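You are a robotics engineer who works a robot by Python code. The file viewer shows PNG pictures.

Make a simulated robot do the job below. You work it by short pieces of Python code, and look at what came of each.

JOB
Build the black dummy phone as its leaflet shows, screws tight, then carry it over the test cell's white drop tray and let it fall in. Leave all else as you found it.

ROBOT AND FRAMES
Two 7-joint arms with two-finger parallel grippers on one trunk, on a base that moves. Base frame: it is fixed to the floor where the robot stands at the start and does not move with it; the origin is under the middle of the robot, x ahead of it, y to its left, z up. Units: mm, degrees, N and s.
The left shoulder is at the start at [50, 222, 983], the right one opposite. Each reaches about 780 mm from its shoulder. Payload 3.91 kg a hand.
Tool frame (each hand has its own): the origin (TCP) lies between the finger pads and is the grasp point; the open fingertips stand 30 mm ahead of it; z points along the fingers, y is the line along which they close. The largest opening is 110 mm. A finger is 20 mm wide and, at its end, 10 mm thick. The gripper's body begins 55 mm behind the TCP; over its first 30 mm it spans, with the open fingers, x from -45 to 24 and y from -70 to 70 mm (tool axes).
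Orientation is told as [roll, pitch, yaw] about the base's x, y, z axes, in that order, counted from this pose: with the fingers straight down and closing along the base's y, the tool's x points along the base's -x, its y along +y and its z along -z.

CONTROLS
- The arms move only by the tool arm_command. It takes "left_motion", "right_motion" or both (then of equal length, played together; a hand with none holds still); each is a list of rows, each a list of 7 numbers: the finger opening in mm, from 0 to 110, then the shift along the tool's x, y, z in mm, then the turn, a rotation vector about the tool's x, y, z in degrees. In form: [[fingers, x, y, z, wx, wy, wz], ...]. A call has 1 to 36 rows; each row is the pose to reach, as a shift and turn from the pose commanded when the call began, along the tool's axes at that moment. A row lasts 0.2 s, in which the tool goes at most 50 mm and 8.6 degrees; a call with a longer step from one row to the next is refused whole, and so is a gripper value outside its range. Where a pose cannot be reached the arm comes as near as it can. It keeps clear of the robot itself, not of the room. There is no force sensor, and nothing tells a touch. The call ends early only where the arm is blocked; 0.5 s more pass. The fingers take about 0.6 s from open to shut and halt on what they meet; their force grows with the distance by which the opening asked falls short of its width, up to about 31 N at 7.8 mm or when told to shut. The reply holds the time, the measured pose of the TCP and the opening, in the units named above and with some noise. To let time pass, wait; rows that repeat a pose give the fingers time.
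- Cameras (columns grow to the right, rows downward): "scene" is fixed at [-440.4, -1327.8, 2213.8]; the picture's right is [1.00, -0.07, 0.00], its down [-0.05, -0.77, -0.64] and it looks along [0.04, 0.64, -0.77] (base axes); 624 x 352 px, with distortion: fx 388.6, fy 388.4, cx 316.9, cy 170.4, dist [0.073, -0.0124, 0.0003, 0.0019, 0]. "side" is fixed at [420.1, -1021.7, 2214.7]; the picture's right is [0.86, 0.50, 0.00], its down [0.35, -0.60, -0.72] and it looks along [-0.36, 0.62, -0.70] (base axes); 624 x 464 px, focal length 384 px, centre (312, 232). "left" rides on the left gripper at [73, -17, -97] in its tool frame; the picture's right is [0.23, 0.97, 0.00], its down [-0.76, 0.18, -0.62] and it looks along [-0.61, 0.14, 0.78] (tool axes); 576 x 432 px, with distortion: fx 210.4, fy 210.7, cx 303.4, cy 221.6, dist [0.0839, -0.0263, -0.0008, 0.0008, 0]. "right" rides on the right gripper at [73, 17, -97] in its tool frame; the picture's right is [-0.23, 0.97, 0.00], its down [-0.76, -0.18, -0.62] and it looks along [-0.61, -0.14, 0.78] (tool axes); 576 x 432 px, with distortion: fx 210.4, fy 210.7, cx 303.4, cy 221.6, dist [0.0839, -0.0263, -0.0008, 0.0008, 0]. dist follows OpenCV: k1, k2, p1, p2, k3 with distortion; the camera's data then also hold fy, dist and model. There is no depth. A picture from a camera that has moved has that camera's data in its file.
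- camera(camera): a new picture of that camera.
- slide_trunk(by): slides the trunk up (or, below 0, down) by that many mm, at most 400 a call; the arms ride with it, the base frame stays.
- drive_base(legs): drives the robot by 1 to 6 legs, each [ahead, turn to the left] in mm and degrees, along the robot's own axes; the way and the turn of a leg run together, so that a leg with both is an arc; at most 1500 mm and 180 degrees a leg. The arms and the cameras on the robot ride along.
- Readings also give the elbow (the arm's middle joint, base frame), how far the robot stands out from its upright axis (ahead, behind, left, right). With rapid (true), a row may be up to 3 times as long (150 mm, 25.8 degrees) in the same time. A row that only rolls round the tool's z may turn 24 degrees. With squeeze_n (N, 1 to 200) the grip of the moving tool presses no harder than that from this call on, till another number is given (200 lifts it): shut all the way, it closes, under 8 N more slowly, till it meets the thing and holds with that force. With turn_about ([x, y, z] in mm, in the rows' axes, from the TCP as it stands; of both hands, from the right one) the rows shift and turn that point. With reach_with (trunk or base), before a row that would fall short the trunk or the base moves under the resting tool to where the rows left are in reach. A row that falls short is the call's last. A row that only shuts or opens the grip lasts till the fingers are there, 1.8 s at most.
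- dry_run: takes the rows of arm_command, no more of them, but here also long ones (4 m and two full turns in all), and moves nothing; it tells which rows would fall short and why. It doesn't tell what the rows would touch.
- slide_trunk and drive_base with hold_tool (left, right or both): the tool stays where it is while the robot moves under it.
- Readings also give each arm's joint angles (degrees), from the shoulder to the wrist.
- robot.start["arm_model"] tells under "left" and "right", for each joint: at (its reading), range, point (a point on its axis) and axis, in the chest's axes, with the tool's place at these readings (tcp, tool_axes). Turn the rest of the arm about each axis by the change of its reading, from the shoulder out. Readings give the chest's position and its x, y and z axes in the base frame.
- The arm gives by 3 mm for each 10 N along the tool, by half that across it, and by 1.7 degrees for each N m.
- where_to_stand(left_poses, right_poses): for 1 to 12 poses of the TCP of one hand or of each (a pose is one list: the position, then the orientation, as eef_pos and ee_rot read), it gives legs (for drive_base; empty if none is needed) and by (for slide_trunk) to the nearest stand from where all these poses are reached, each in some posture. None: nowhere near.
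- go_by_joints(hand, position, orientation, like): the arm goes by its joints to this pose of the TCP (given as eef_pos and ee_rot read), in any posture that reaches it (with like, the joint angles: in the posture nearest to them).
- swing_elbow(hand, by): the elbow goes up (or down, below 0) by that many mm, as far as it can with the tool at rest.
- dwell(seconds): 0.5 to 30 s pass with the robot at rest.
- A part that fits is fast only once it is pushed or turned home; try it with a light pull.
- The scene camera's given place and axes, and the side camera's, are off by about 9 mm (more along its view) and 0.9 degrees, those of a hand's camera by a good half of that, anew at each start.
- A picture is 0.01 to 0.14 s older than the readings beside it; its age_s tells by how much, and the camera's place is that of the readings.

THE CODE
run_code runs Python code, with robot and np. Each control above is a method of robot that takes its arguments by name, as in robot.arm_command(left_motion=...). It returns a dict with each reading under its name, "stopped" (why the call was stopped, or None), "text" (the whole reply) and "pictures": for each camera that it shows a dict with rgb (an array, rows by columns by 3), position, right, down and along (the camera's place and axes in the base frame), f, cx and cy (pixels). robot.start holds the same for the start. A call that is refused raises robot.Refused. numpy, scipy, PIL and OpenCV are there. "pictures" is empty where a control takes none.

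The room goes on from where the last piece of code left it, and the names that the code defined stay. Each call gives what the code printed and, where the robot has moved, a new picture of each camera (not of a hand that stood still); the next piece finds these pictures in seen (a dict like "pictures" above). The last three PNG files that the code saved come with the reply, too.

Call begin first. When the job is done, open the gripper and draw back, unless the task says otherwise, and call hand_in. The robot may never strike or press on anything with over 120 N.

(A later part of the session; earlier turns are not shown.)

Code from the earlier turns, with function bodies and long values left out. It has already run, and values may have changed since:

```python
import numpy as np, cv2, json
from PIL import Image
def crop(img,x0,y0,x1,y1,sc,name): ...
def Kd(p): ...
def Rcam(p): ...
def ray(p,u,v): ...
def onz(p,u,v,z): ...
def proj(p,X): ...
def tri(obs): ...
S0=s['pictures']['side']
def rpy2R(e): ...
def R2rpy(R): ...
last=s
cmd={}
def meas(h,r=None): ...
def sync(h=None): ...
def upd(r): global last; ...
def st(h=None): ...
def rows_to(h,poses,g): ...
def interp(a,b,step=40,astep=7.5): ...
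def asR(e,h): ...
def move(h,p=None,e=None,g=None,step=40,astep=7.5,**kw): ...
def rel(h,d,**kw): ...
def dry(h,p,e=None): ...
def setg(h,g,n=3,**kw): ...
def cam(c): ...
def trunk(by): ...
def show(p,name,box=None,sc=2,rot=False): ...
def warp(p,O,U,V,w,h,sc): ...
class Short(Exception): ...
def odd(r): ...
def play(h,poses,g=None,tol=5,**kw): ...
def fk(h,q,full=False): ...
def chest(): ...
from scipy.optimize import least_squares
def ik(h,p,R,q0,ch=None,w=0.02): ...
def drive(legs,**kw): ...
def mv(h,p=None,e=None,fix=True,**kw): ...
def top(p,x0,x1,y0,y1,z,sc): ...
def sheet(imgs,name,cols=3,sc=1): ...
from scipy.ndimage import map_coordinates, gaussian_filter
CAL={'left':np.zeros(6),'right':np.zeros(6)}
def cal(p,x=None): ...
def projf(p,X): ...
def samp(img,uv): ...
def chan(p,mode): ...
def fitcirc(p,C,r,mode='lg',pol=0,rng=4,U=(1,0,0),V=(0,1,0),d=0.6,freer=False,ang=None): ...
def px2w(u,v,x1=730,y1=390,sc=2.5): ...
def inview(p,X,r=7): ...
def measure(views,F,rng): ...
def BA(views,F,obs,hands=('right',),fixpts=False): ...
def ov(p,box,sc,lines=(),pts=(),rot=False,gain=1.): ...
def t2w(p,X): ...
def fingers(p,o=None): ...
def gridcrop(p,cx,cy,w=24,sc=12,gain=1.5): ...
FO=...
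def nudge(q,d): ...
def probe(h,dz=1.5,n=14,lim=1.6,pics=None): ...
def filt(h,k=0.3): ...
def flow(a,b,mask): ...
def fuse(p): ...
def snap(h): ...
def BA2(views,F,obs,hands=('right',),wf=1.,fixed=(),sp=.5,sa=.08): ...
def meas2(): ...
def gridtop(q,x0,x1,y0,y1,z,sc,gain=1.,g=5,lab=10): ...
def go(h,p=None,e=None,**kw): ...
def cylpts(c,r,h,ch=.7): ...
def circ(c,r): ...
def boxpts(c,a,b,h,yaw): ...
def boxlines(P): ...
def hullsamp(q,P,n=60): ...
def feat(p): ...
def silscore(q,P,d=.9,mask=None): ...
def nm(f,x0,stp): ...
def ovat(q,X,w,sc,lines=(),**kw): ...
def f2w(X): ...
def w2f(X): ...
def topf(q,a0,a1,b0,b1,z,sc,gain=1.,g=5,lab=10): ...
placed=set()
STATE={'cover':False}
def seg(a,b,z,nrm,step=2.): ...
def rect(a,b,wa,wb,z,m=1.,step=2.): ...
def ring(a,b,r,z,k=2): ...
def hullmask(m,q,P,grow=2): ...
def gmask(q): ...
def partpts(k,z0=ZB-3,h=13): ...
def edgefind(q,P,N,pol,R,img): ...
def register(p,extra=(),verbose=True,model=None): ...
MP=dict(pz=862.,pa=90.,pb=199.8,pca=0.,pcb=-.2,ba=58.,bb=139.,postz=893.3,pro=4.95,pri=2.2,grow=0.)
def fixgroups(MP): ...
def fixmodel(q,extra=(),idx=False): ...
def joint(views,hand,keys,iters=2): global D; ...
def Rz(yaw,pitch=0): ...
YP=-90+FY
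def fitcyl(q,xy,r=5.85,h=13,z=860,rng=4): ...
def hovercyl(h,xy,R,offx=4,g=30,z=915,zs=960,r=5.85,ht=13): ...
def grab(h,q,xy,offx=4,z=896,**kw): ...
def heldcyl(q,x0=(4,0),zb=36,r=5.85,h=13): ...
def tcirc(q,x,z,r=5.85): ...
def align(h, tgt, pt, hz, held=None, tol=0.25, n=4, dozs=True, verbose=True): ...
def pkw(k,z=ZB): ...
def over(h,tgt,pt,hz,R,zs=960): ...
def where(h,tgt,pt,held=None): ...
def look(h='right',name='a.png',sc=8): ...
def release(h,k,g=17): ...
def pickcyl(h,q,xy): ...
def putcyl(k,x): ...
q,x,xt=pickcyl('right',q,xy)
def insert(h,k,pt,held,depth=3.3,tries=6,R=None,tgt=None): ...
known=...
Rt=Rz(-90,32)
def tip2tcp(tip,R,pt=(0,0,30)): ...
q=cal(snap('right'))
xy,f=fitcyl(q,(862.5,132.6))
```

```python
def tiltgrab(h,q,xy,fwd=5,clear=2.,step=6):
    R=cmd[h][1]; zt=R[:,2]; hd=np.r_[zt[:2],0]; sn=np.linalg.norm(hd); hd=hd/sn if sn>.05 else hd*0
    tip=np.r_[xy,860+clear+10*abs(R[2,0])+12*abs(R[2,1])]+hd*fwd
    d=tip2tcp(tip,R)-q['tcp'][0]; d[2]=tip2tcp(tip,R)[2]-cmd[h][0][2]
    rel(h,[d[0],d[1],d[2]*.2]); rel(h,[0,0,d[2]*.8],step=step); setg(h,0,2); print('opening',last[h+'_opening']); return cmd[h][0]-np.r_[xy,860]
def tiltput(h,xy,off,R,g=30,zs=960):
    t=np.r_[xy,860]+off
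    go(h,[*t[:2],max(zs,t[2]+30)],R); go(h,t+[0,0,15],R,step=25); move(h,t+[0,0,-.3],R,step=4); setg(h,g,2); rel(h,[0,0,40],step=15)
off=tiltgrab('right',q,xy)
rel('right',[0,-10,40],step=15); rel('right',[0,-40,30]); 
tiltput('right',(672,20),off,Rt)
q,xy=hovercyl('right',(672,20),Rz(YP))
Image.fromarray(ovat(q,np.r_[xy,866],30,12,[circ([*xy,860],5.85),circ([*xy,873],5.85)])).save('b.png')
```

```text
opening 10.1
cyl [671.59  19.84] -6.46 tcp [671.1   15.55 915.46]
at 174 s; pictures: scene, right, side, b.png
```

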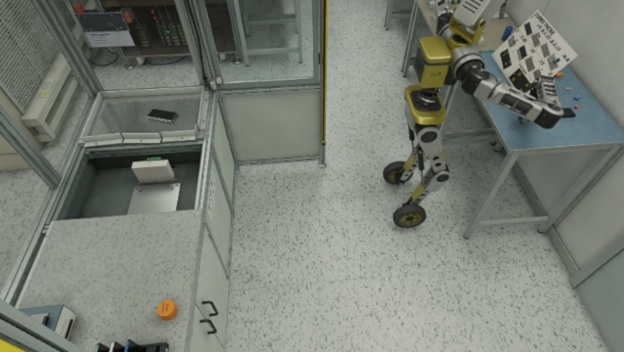

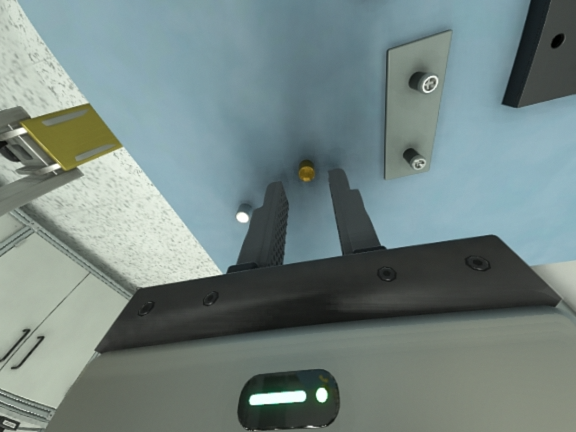

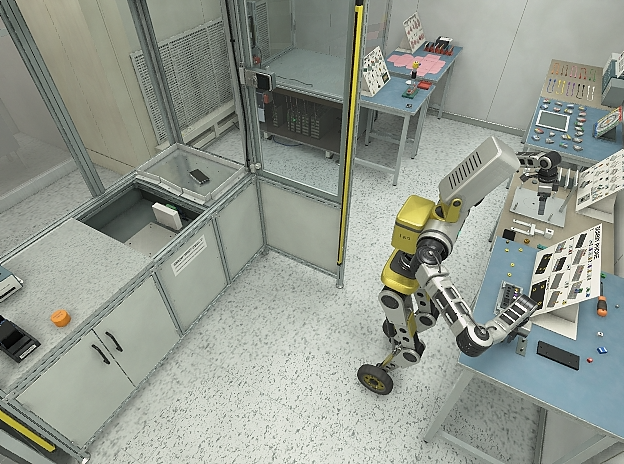

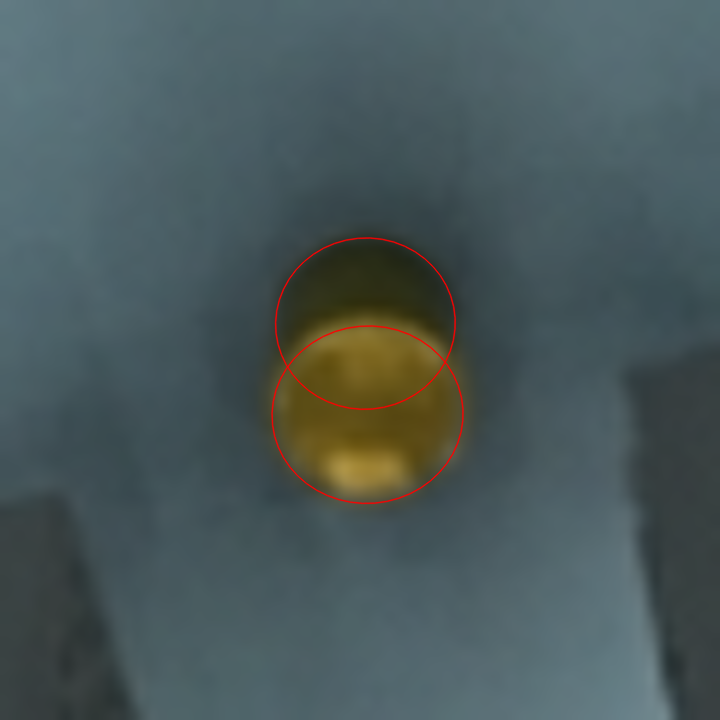

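```python
q,x,xt=pickcyl('right',q,xy)
assert abs(x[0]-4)<1.5 and 9.5<last['right_opening']<11.5
ok=putcyl('B3',(x[0]+xt[0])/2); print(ok)
if ok:
    q,xy=hovercyl('right',(609.5,-8),Rz(YP))
    Image.fromarray(ovat(q,np.r_[xy,866],30,12,[circ([*xy,860],5.85),circ([*xy,873],5.85)])).save('b.png')
```

```text
opening 10.5
zb 36.8 sil [ 4.27 -0.5 ] top [ 4.46 -0.1  23.  ] 10.5
big err right 5.2 [677.6 226.9 957.4] [678.04 231.41 960.  ]
 aligned [-0.36 -0.75 -0.13]
  at [ 0.25  0.6  -0.55] cmd [ 1.43  0.08 -3.64] rot [  0.47   0.33 -89.59] [-0.4, 0.1, -89.6] 10.5
 aligned [ 0.53  0.64 -0.38]
  at [-0.67 -0.52 -3.44] cmd [ 0.21 -0.46 -3.73] rot [  0.02   0.13 -89.42] [-0.4, 0.1, -89.6] 10.5
  at [-0.71 -0.5  -3.45] cmd [ 0.21 -0.46 -4.88] rot [  0.04   0.12 -89.43] [-0.4, 0.1, -89.6] 10.5
True
cyl [611.12  -6.51] -3.81 tcp [608.72 -11.69 915.31]
at 195 s; pictures: scene, right, side, a.png, b.png
```

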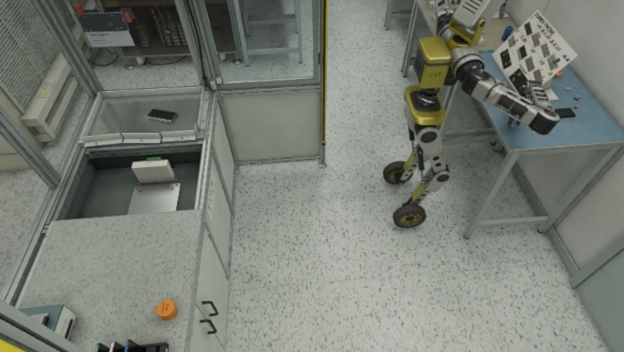

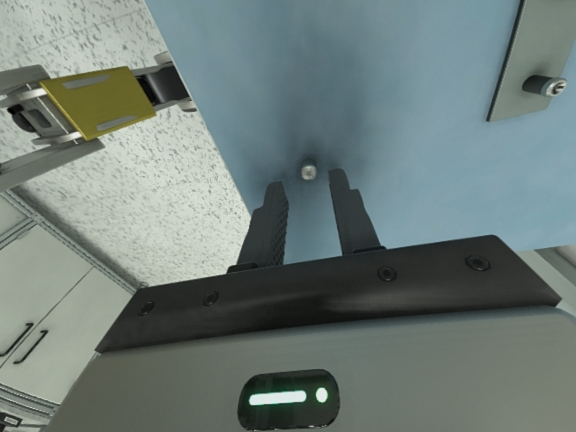

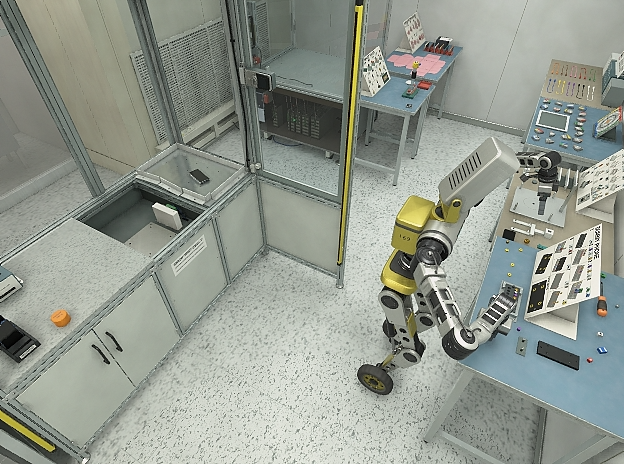

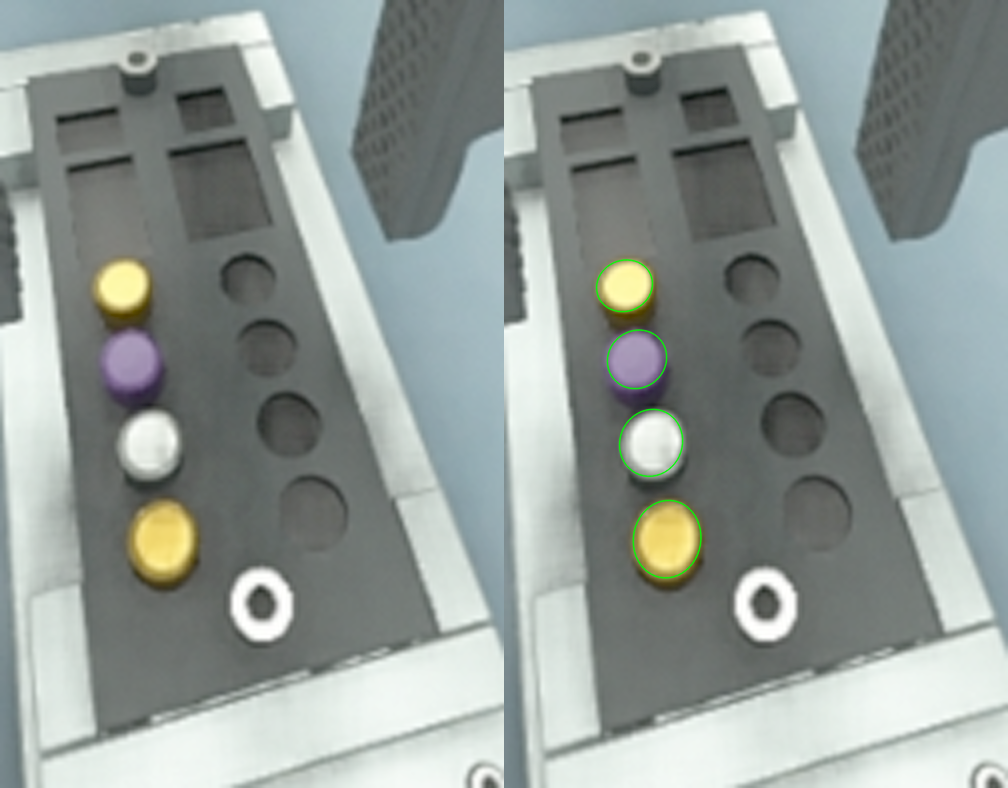

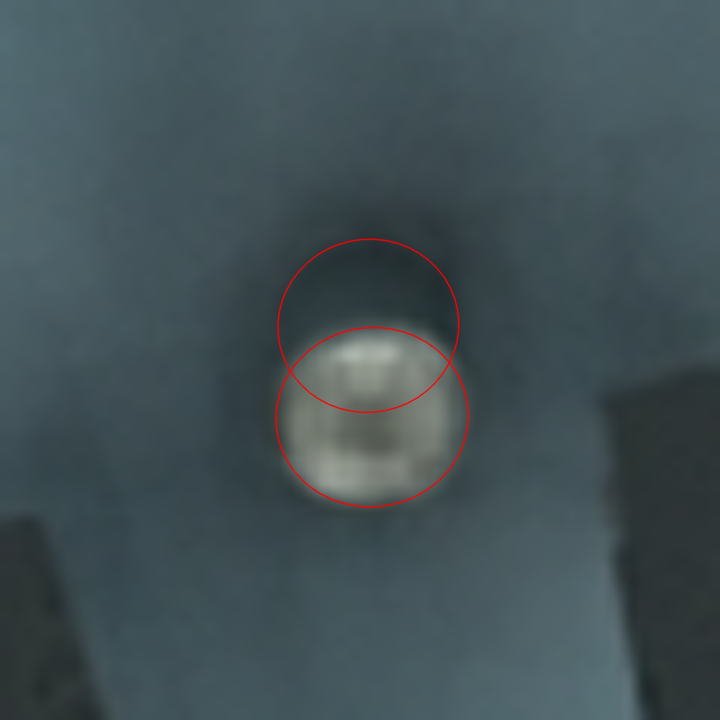

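```python
def release(h,k,g=16):
    setg(h,g,2); rel(h,[0,0,25],step=8); placed.add(k)
q,x,xt=pickcyl('right',q,xy)
assert abs(x[0]-4)<1.5 and 9.5<last['right_opening']<11.5
ok=putcyl('F0',(x[0]+xt[0])/2); print(ok)
```

```text
opening 10.6
zb 36.5 sil [ 3.39 -0.37] top [ 3.56 -0.16 23.  ] 10.6
 aligned [ 0.11 -0.38  0.19]
  at [-0.12  0.27 -1.11] cmd [ 0.04  0.99 -2.45] rot [  0.44   0.32 -89.27] [0.1, 0.3, -89.2] 10.6
  at [-0.1   0.3  -3.65] cmd [ 0.04  0.99 -5.94] rot [  0.4    0.3  -89.28] [0.1, 0.3, -89.2] 10.6
True
at 210 s; pictures: scene, right, side, a.png
```

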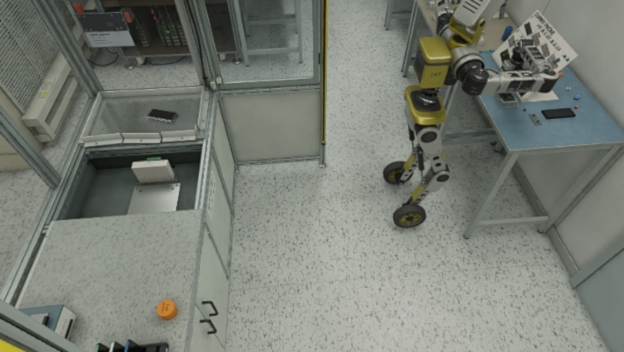

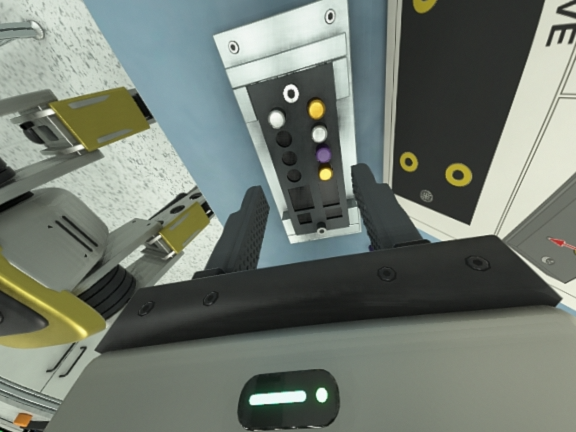

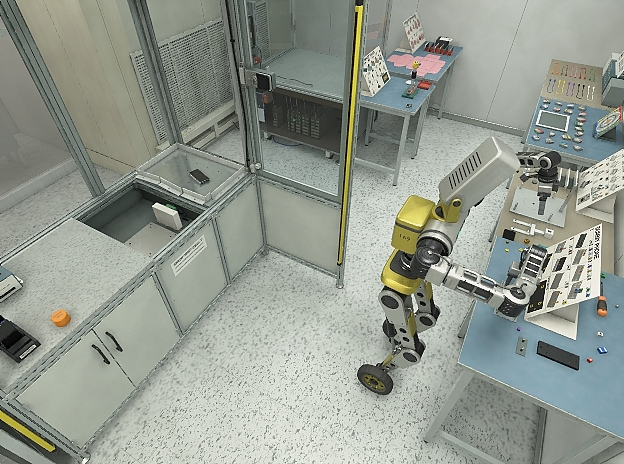

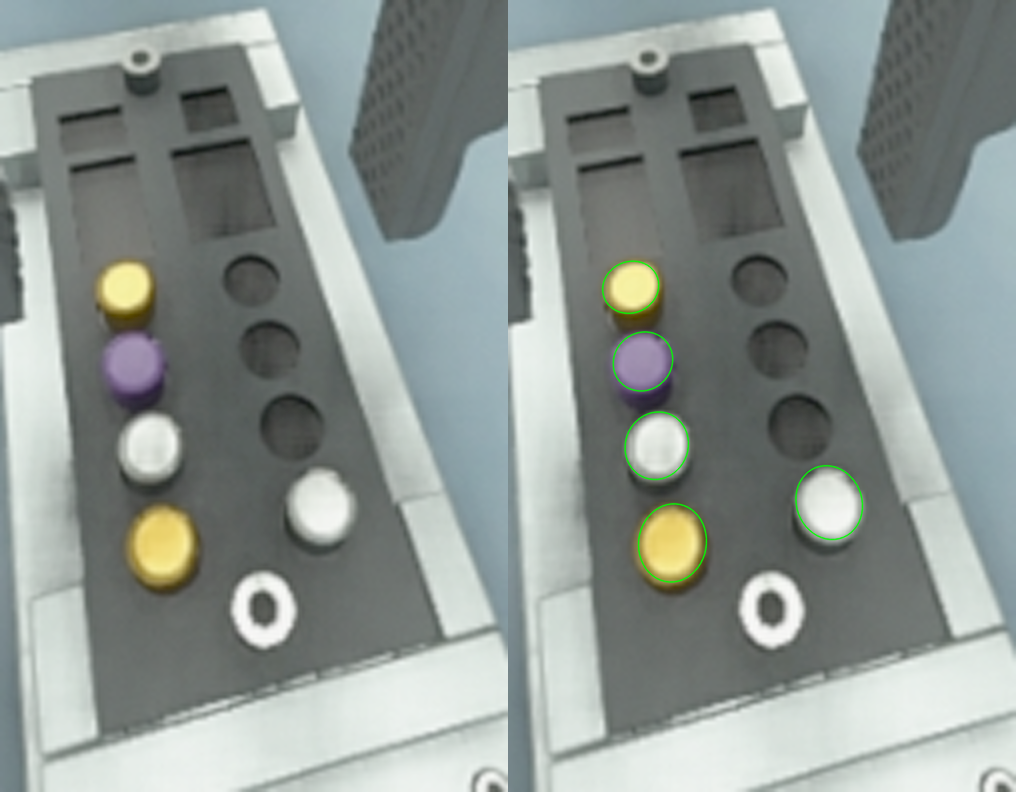

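```python
q,xy=hovercyl('right',(722.3,106),Rz(YP))
assert np.hypot(xy[0]-722.3,xy[1]-106)<3
q,x,xt=pickcyl('right',q,xy)
assert abs(x[0]-4)<1.5 and 9.5<last['right_opening']<11.5
ok=putcyl('F3',(x[0]+xt[0])/2); print(ok)
```

```text
cyl [722.24 105.5 ] -4.97 tcp [722.24 100.15 913.93]
opening 10.6
zb 37.1 sil [ 3.96 -0.57] top [ 4.03 -0.14 23.  ] 10.6
 aligned [0.37 0.49 0.25]
  at [ 0.16  0.04 -1.38] cmd [ 0.11  1.51 -2.8 ] rot [  0.77  -0.02 -89.33] [0.1, -0.1, -89.4] 10.6
  at [ 0.41 -0.13 -3.9 ] cmd [ 0.11  1.51 -6.01] rot [  0.76  -0.01 -89.4 ] [0.0, -0.1, -89.4] 10.6
True
at 226 s; pictures: scene, side, a.png
```

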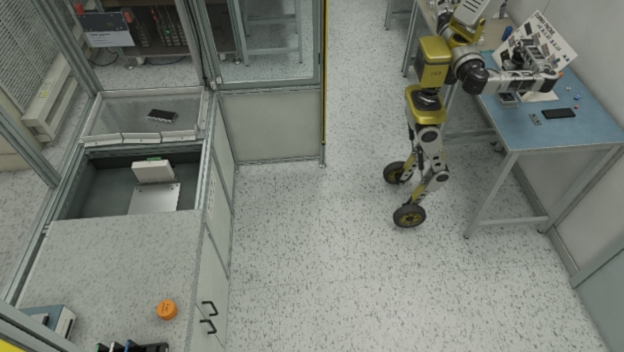

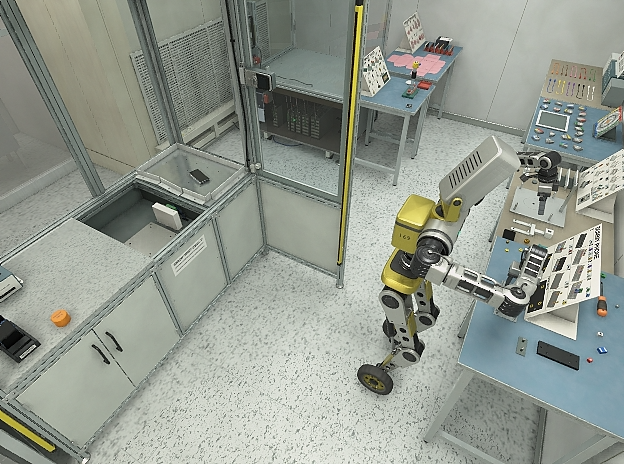

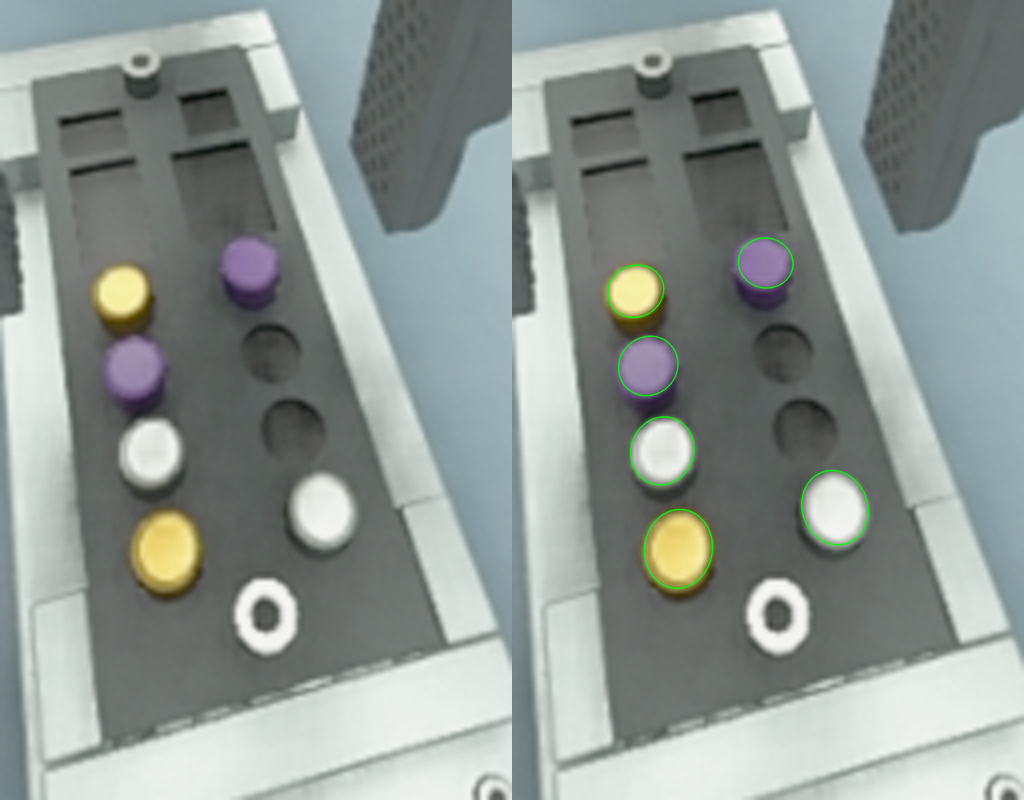

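```python
go('right',[640,-20,1020]); go('right',[600,-120,1060],[0,-10,-20])
sync('left')
go('left',[640,420,1020],[0,0,0]); go('left',[670,280,980],[0,0,0])
LVc=[]
for P,E in [([680,250,970],[0,0,0]),([650,240,950],[0,-10,0]),([680,250,960],[0,0,40]),([655,270,960],[0,0,90]),([660,220,955],[0,0,-40]),([655,220,955],[0,0,-90]),([655,280,950],[0,-10,-90])]:
    go('left',P,E); upd(robot.dwell(seconds=0.5)); LVc.append(snap('left'))
st('left')
go('left',[620,470,960],[0,0,0])
LF=[]
for g in(110,60,20):
    setg('left',g,3); LF.append(snap('left')); print(last['left_opening'])
sheet([p['rgb'][:300] for p in LVc+LF[:2]],'a.png')
cs=[]
for p in LF:
    q=cal(p)
    for sy in(-1,1):
        u,v=projf(q,t2w(q,[0,sy*p['open']/2,30]))[0]; cs.append(gridcrop(p,round(u),round(v)-2,22,10))
sheet(cs,'b.png',4)
```

```text
left pos [655.3 282.4 952.3] rot [  0.1  -9.9 -89.8] open 109.8 cmd [655.12 280.75 950.69] J [ 76.1  43.4 -84.7 116.4  81.8 -81.  -16.6] elb [ 551.5  585.9 1141. ]
109.8
59.4
20.6
at 254 s; pictures: scene, right, left, side, a.png, b.png
```

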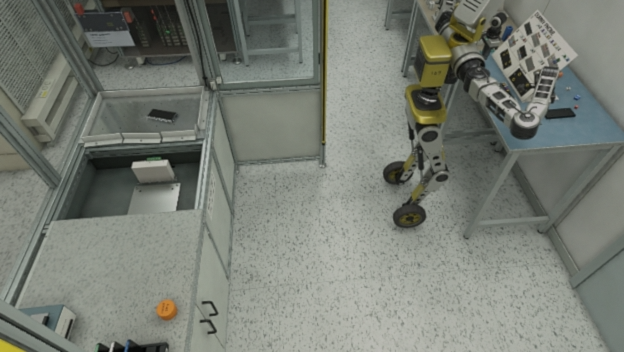

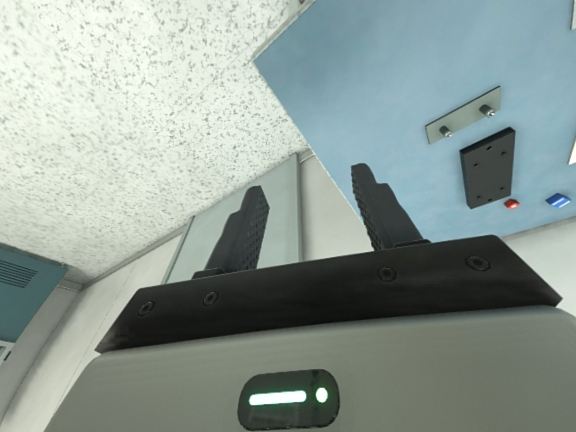

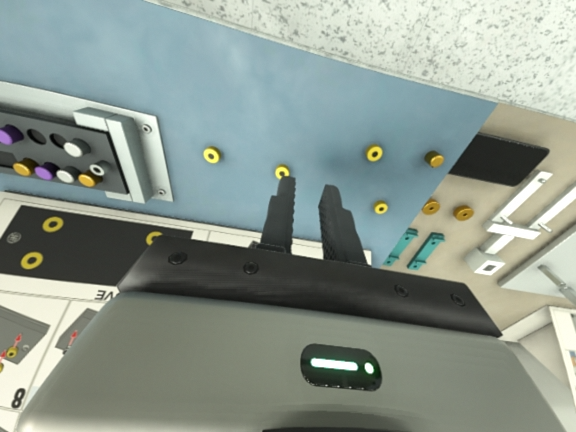

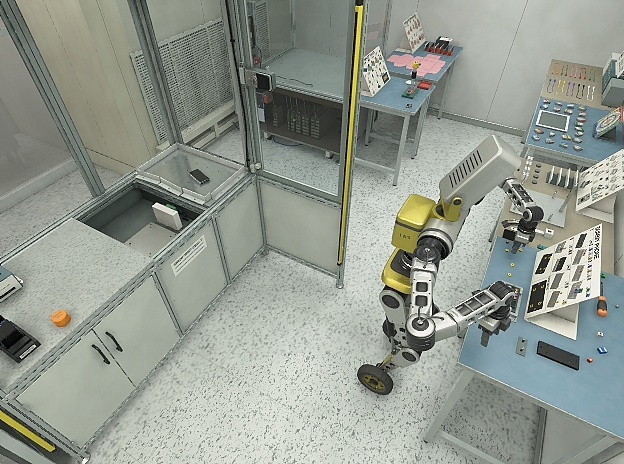

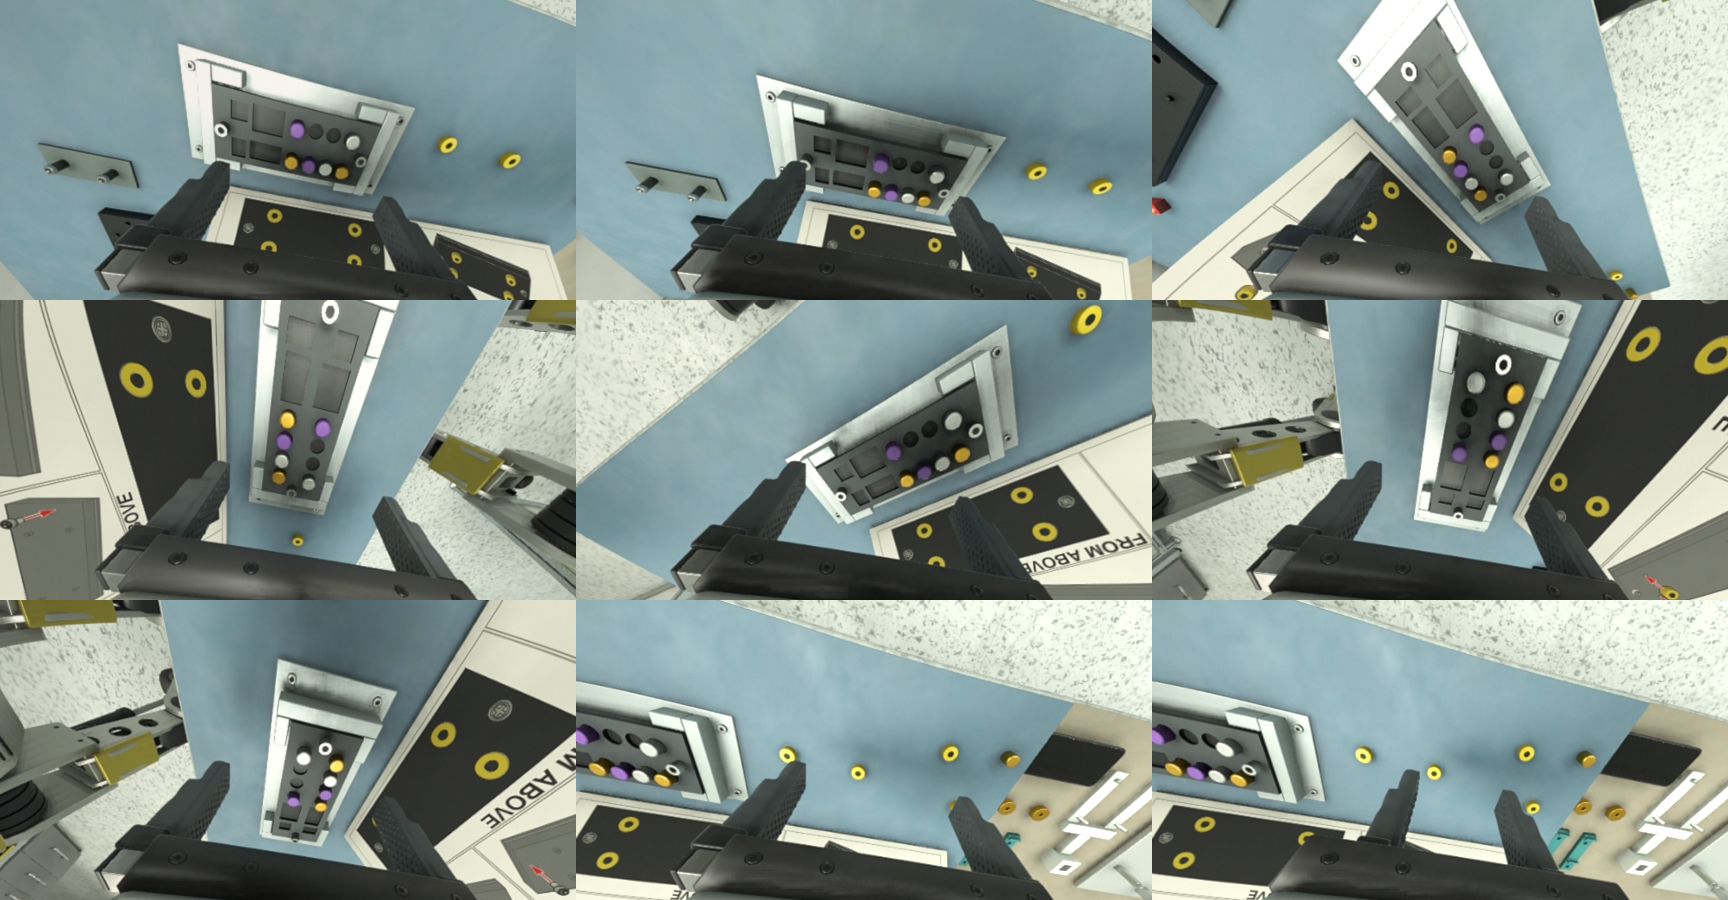

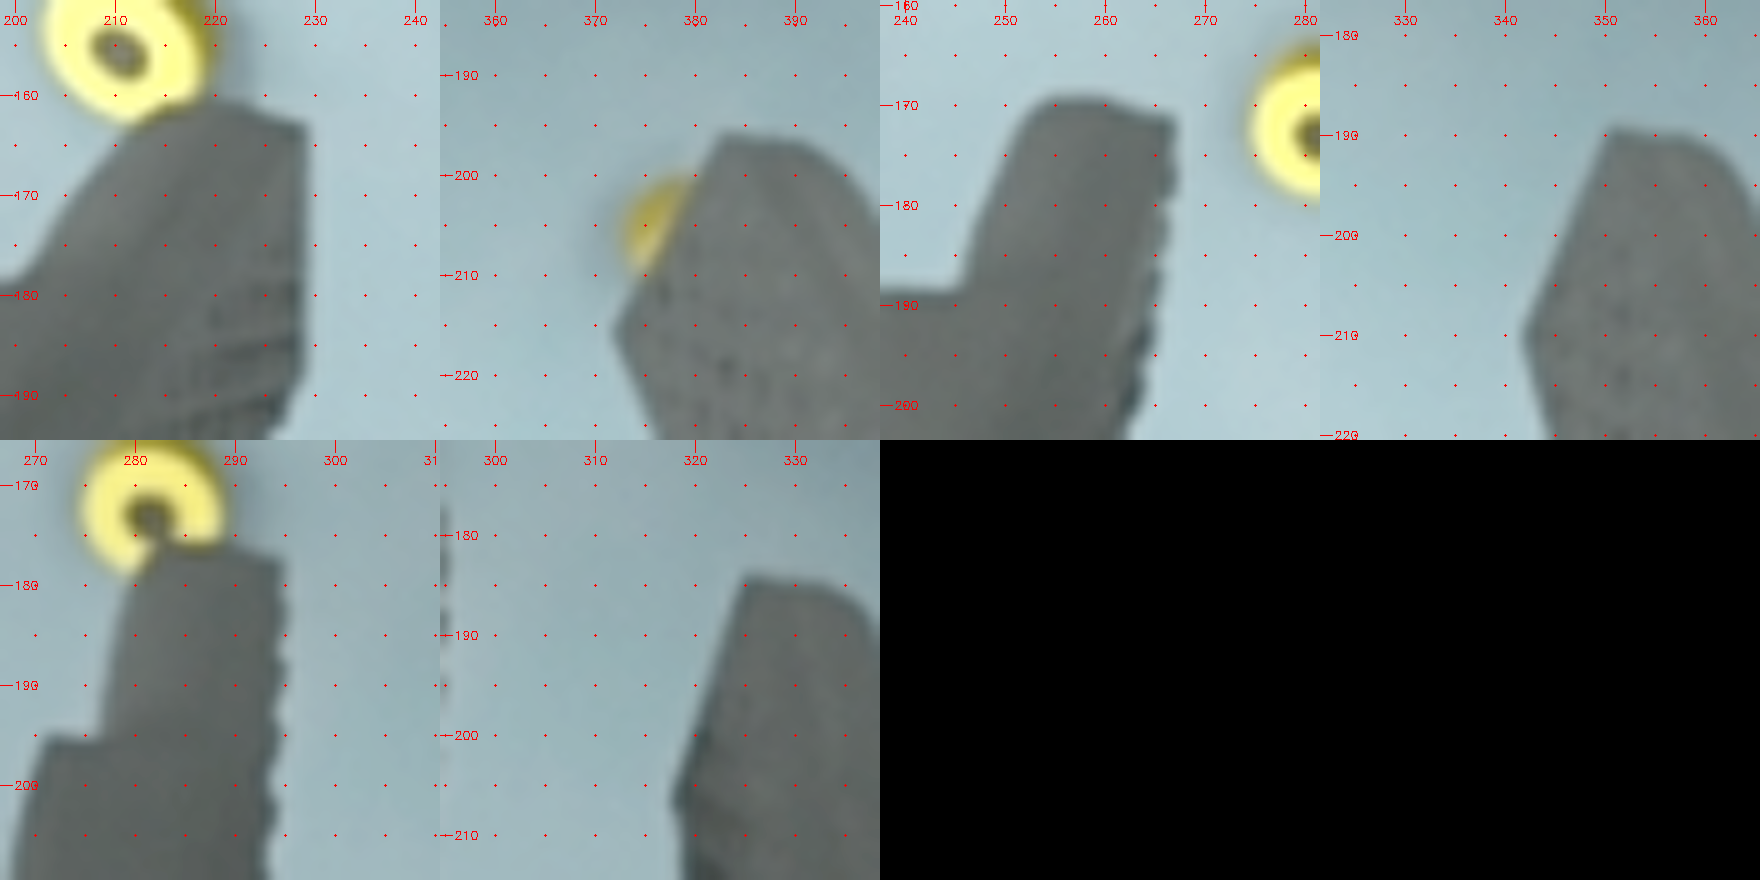

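```python
FO['left']=[(109.8,-1,1,229.4,162.8),(109.8,-1,-1,229.0,187.8),(109.8,1,1,382.6,195.4),(109.8,1,-1,371.6,215.4),(59.4,-1,1,267.3,171.2),(59.4,1,1,350.3,189.),(59.4,1,-1,341.8,210.2),(20.6,-1,1,295.,177.5),(20.6,1,1,324.9,183.6),(20.6,1,-1,317.6,206.3)]
po=[(0,-61,221,130),(0,61,361,162),(1,61,368,193),(2,-61,257,72),(2,61,349,198),(3,-61,330,12),(4,61,399,131),(4,-61,265,196),(5,61,351,65),(5,-61,306,216),(6,61,325,148)]
def res(x):
    out=[projf(cal(LVc[i],x),f2w([0,b,893.6]))[0]-[u,v] for i,b,u,v in po]; q=cal(LVc[0],x)
    out+=[2*(projf(q,t2w(q,[sx*9.85,sy*(o/2+1.16),30]))[0]-[u,v]) for o,sy,sx,u,v in FO['left']]
    return np.concatenate(out+[x/[5,5,5,.7,.7,.7]])
o=least_squares(res,np.zeros(6)); CAL['left']=o.x; print(o.x,np.abs(o.fun).max())
for _ in range(2): Dv=joint(LVc,'left',['grow'])
MP['grow']=.24
print(Dv)
for p in LVc: q=register(p)
LQ=cal(LF[1])
Image.fromarray(gridtop(LQ,560,720,340,660,866,5,1.2,10,20)).save('a.png')
```

```text
[ -2.11   3.   -11.03   0.44  -0.19  -0.03] 2.205436547315103
[ -2.99   1.77 -11.59  -0.04   0.12  -0.02] [-0.15  1.23] {'grow': np.float64(-0.02)} 190.46157284520547
[ -2.99   1.76 -11.58  -0.05   0.12  -0.02] [-0.15  1.23] {'grow': np.float64(-0.0)} 193.10556075130654
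[[-1.11  0.19 -0.05 -0.02 -0.01 -0.02]
 [-1.24 -0.17  0.6  -0.    0.01 -0.03]
 [-1.24  0.15  0.14 -0.04 -0.    0.01]
 [-0.9  -0.23 -0.75 -0.02 -0.03  0.02]
 [-1.26 -0.41  0.88 -0.   -0.   -0.03]
 [-0.68 -0.63  0.2  -0.04 -0.03  0.03]
 [-0.65 -1.15 -0.53  0.03 -0.02  0.02]]
reg [-2.87  0.61 -0.   -0.1  -0.37 -0.05] n 479 mad 0.15 tcp [677.28 250.47 970.1 ]
reg [-1.5  -0.15  0.7  -0.01 -0.02 -0.02] n 375 mad 0.22 tcp [648.62 239.53 949.49]
reg [-3.09  0.96  0.37 -0.22 -0.38  0.01] n 450 mad 0.21 tcp [678.31 250.52 960.92]
reg [-4.43  0.01 -0.87 -0.08 -0.78  0.09] n 413 mad 0.2 tcp [652.91 271.19 959.99]
reg [-2.74 -0.55  0.94  0.03 -0.32 -0.05] n 462 mad 0.12 tcp [661.1  219.91 954.88]
reg [-3.38 -0.84  0.29  0.02 -0.62  0.02] n 381 mad 0.12 tcp [652.75 219.8  955.13]
reg [-3.85 -1.74 -0.24  0.19 -0.72  0.04] n 429 mad 0.14 tcp [653.94 280.45 952.13]
at 254 s; pictures: a.png
```

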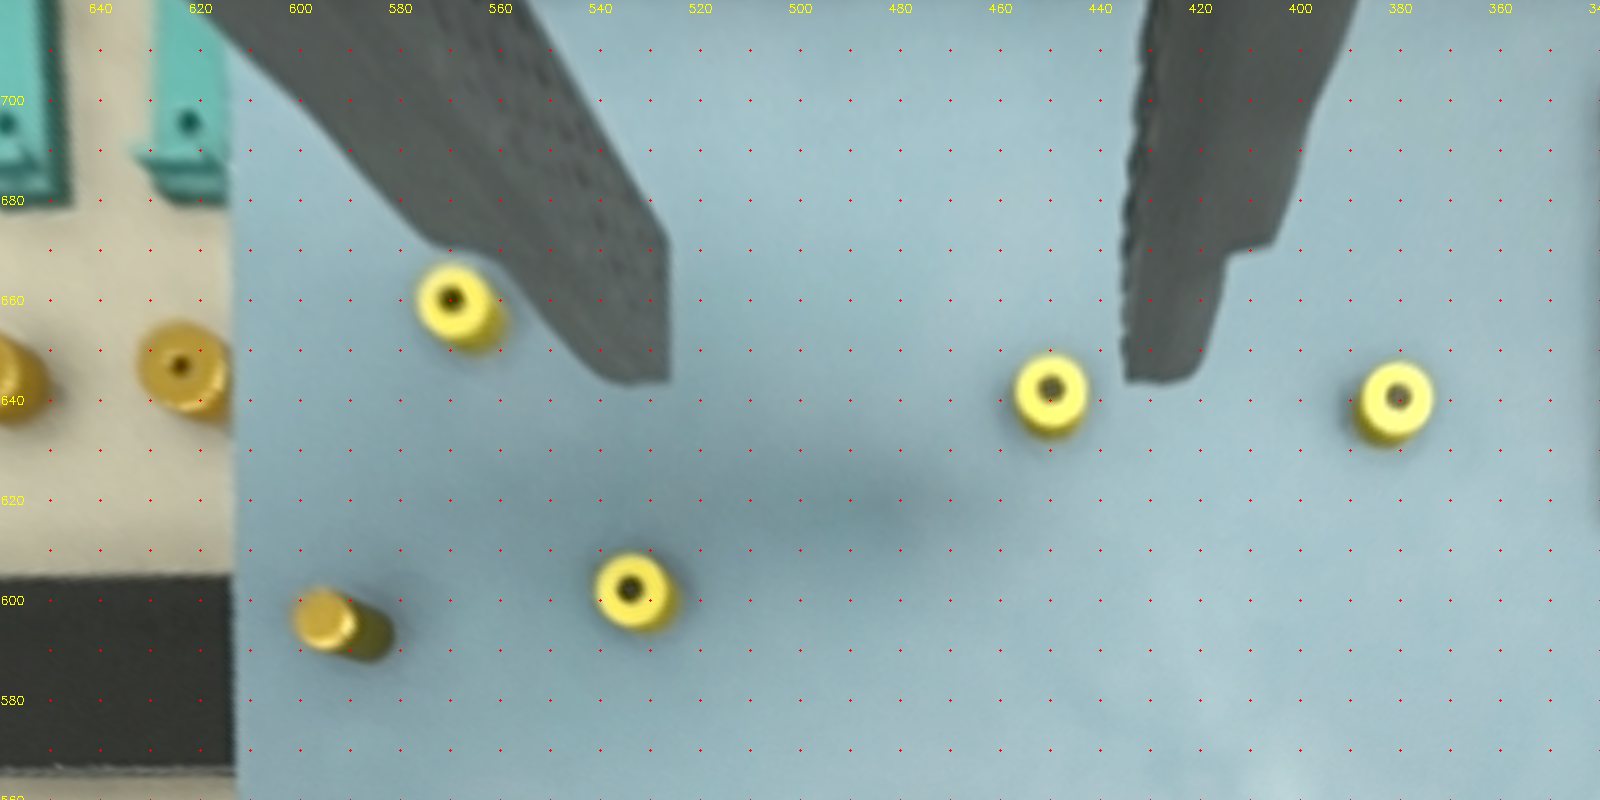

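```python
def register(p,extra=(),verbose=True,model=None):
    q0=cal(p); img=gaussian_filter(p['rgb'].astype(float).mean(2),.5); d=np.zeros(8); d[6:]=STATE.get('pl',(0,0)); pl0=d[6:].copy()
    for R in(4,2.5,1.6,1.6):
        q=nudge(q0,d); P,N,pol,w=(model or fixmodel)(q,[X+(q['tcp'][0]-q0['tcp'][0]) for X in extra]); isp=(P[:,2]<870)[:,None]
        sh=lambda d:P+isp*np.r_[d[6:],0]
        e,n,c=edgefind(q,sh(d),N,pol,R,img)
        f=lambda d:np.r_[((projf(nudge(q0,d),sh(d))-e)*n).sum(1)*c*w/.8,d[:3]/.8,d[3:6]/.06,(d[6:]-pl0)/.2]
        o=least_squares(f,d,loss='soft_l1' if R>3 else (lambda z:np.vstack([np.where(np.arange(len(z))<len(z)-8,np.log1p(z),z),np.where(np.arange(len(z))<len(z)-8,1/(1+z),1),np.where(np.arange(len(z))<len(z)-8,-1/(1+z)**2,0)]))); d=o.x
    q=nudge(q0,d); r=((projf(q,sh(d))-e)*n).sum(1)[c>.3]
    if verbose: print('reg',d,'n',len(r),'mad',round(np.median(np.abs(r)),2),'tcp',q['tcp'][0])
    q['P']=P; q['pl']=d[6:]; return q
pls=[register(p)['pl'] for p in LVc]; STATE['pl']=np.mean(pls,0); print(STATE)
q,xy=hovercyl('left',(594.5,591),Rz(YP)); st('left')
Image.fromarray(ovat(q,np.r_[xy,866],30,12,[circ([*xy,860],5.85),circ([*xy,873],5.85)])).save('b.png')
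```

```text
reg [-1.06  0.17  0.04 -0.01  0.02 -0.01 -0.32  0.17] n 479 mad 0.12 tcp [677.78 250.34 970.13]
reg [-1.38 -0.23  0.78  0.01  0.03 -0.04 -0.48  0.1 ] n 376 mad 0.16 tcp [648.6  239.51 949.55]
reg [-1.2   0.07  0.23 -0.02  0.02  0.03 -0.25  0.29] n 483 mad 0.19 tcp [678.85 250.29 960.77]
reg [-0.81 -0.28 -0.73 -0.01 -0.01  0.03 -0.39  0.08] n 417 mad 0.22 tcp [653.96 271.11 960.09]
reg [-1.23 -0.45  0.98  0.    0.02 -0.03 -0.29 -0.04] n 462 mad 0.1 tcp [661.48 219.93 954.91]
reg [-0.66 -0.72  0.47 -0.   -0.    0.02 -0.37 -0.05] n 410 mad 0.15 tcp [653.44 219.84 955.3 ]
reg [-0.63 -1.09 -0.49  0.02 -0.01  0.03 -0.33 -0.08] n 429 mad 0.16 tcp [654.82 280.54 951.95]
{'cover': False, 'pl': array([-0.35,  0.07])}
cyl [595.08 588.95] -6.74 tcp [593.77 585.86 914.  ]
left pos [593.5 586.5 913.7] rot [  0.    0.1 -89.6] open 30.6 cmd [594.23 586.85 914.61] J [ 63.3  92.  -81.8 117.5  81.9 -73.3 -62. ] elb [ 344.1  695.7 1190. ]
at 257 s; pictures: scene, left, side, b.png
```

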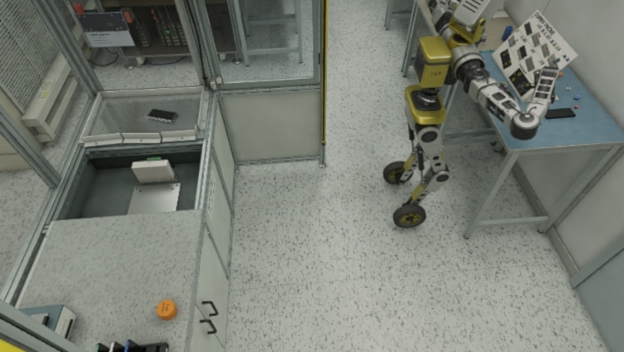

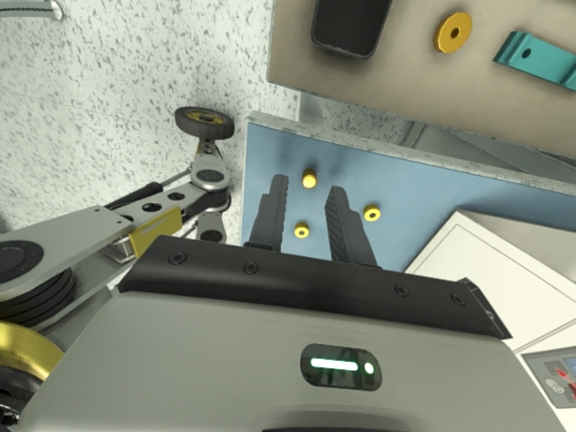

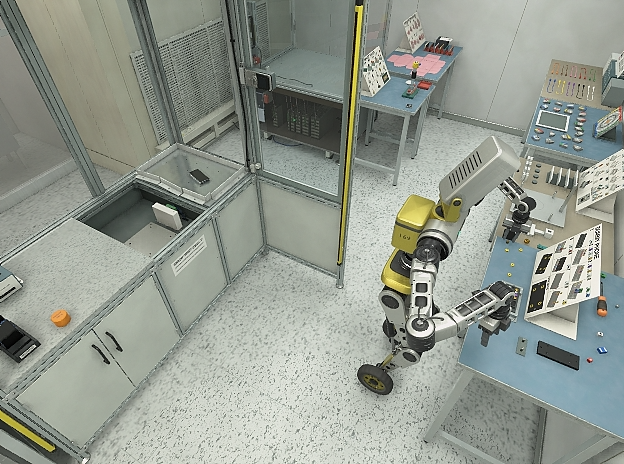

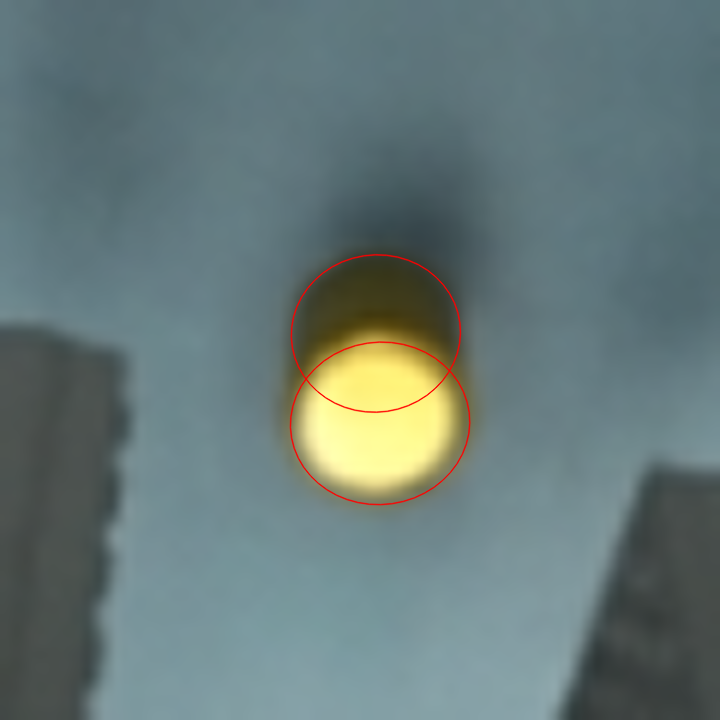

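```python
q,x,xt=pickcyl('left',q,xy)
Image.fromarray(ovat(q,t2w(q,[4,0,30]),30,12,[tcirc(q,x,36),tcirc(q,x,23),(tcirc(q,xt,23),(0,255,0))],gain=1.5)).save('b.png')
assert abs(x[0]-4)<1.5 and 9.5<last['left_opening']<11.5
def putcyl(k,x,h='right',y=-.3):
    pt=np.array([x,y,36]); ok,q=insert(h,k,pt,cylpts([x,y,23],6,13))
    if ok:
        release(h,k); go(h,[*f2w([0,10,0])[:2],955],g=60); look(h)
    return ok
print(putcyl('F1',(x[0]+xt[0])/2,'left',(x[1]+xt[1])/4))
```

```text
opening 10.5
zb 36.2 sil [3.9  0.41] top [ 5.    0.51 23.  ] 10.6
 aligned [-0.23  0.67  0.45]
  at [ 0.42 -0.49 -1.51] cmd [ 0.98  0.74 -1.7 ] rot [  0.06  -0.2  -89.07] [0.1, -0.2, -89.1] 10.6
  at [ 0.76 -0.22 -4.59] cmd [ 0.98  0.74 -4.79] rot [  0.05  -0.17 -89.08] [0.1, -0.2, -89.1] 10.6
True
at 272 s; pictures: scene, left, side, b.png, a.png
```

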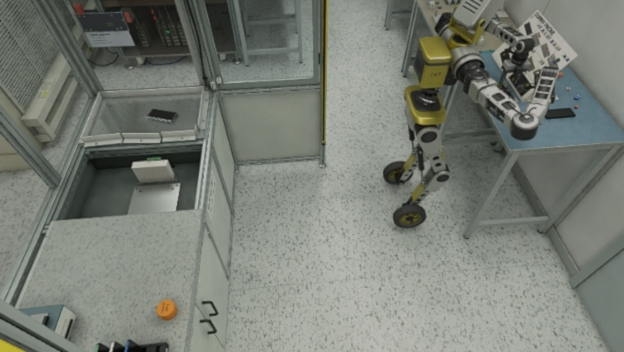

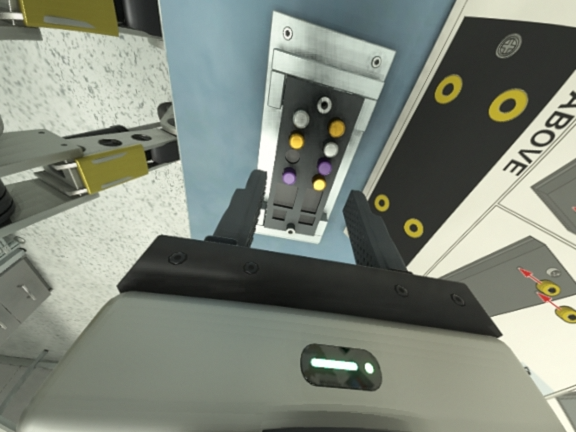

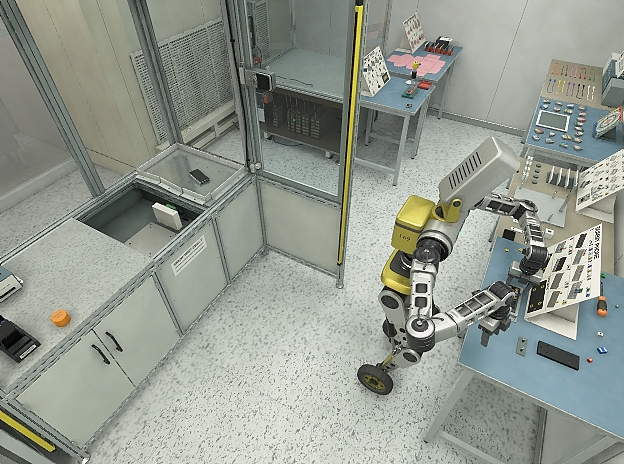

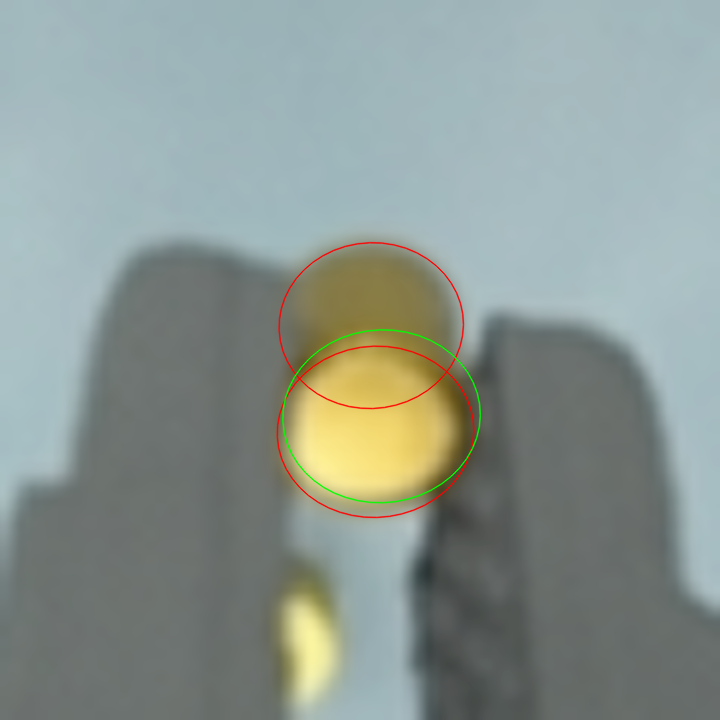

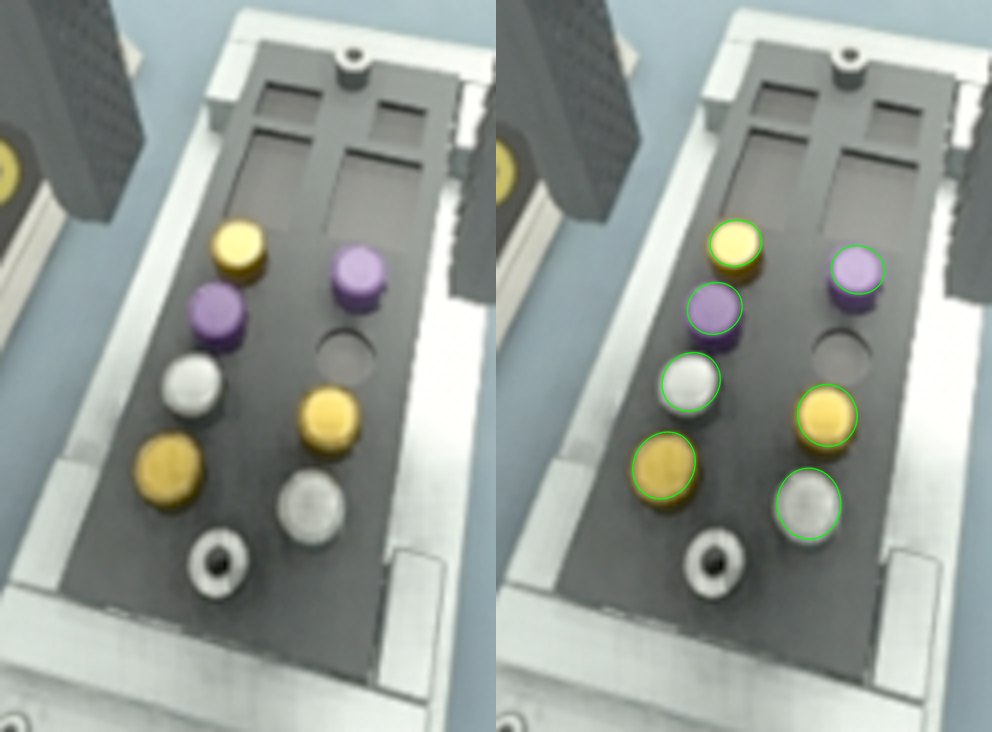

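```python
go('left',[630,400,1050],[0,0,-40],g=110); go('left',[640,680,1080],[0,-25,20]); NV=[snap('left')]
go('left',[740,740,1130],[0,-30,0]); NV.append(snap('left'))
go('left',[860,740,1150],[0,-30,-50]); NV.append(snap('left')); st('left')
for p,n in zip(NV,'abc'): show(p,n+'.png',(0,0,576,300),2.5,rot=True)
```

```text
left pos [ 821.7  739.7 1145. ] rot [  0.1 -30.1 -34.4] open 109.8 cmd [ 821.7  739.7 1145. ] J [101.5  49.7 -63.1  14.3  85.1 -94.5 -66.5] elb [ 529.9  608.2 1240.6]
Traceback (most recent call last):
  File "code47", line 4, in <module>
    go('left',[860,740,1150],[0,-30,-50]); NV.append(snap('left')); st('left')
    ~~^^^^^^^^^^^^^^^^^^^^^^^^^^^^^^^^^^^
  File "code22", line 3, in go
    r=move(h,p,e,**kw); filt(h); return r
  File "code3", line 47, in move
    return play(h,interp(cmd[h],(p,asR(e,h)),step,astep),g,**kw)
  File "code6", line 17, in play
    sync(h); st(h); raise Short(str(r['stopped']))
                    ^^^^^^^^^^^^^^^^^^^^^^^^^^^^^^
Short: None
at 279 s; pictures: scene, left, side
```

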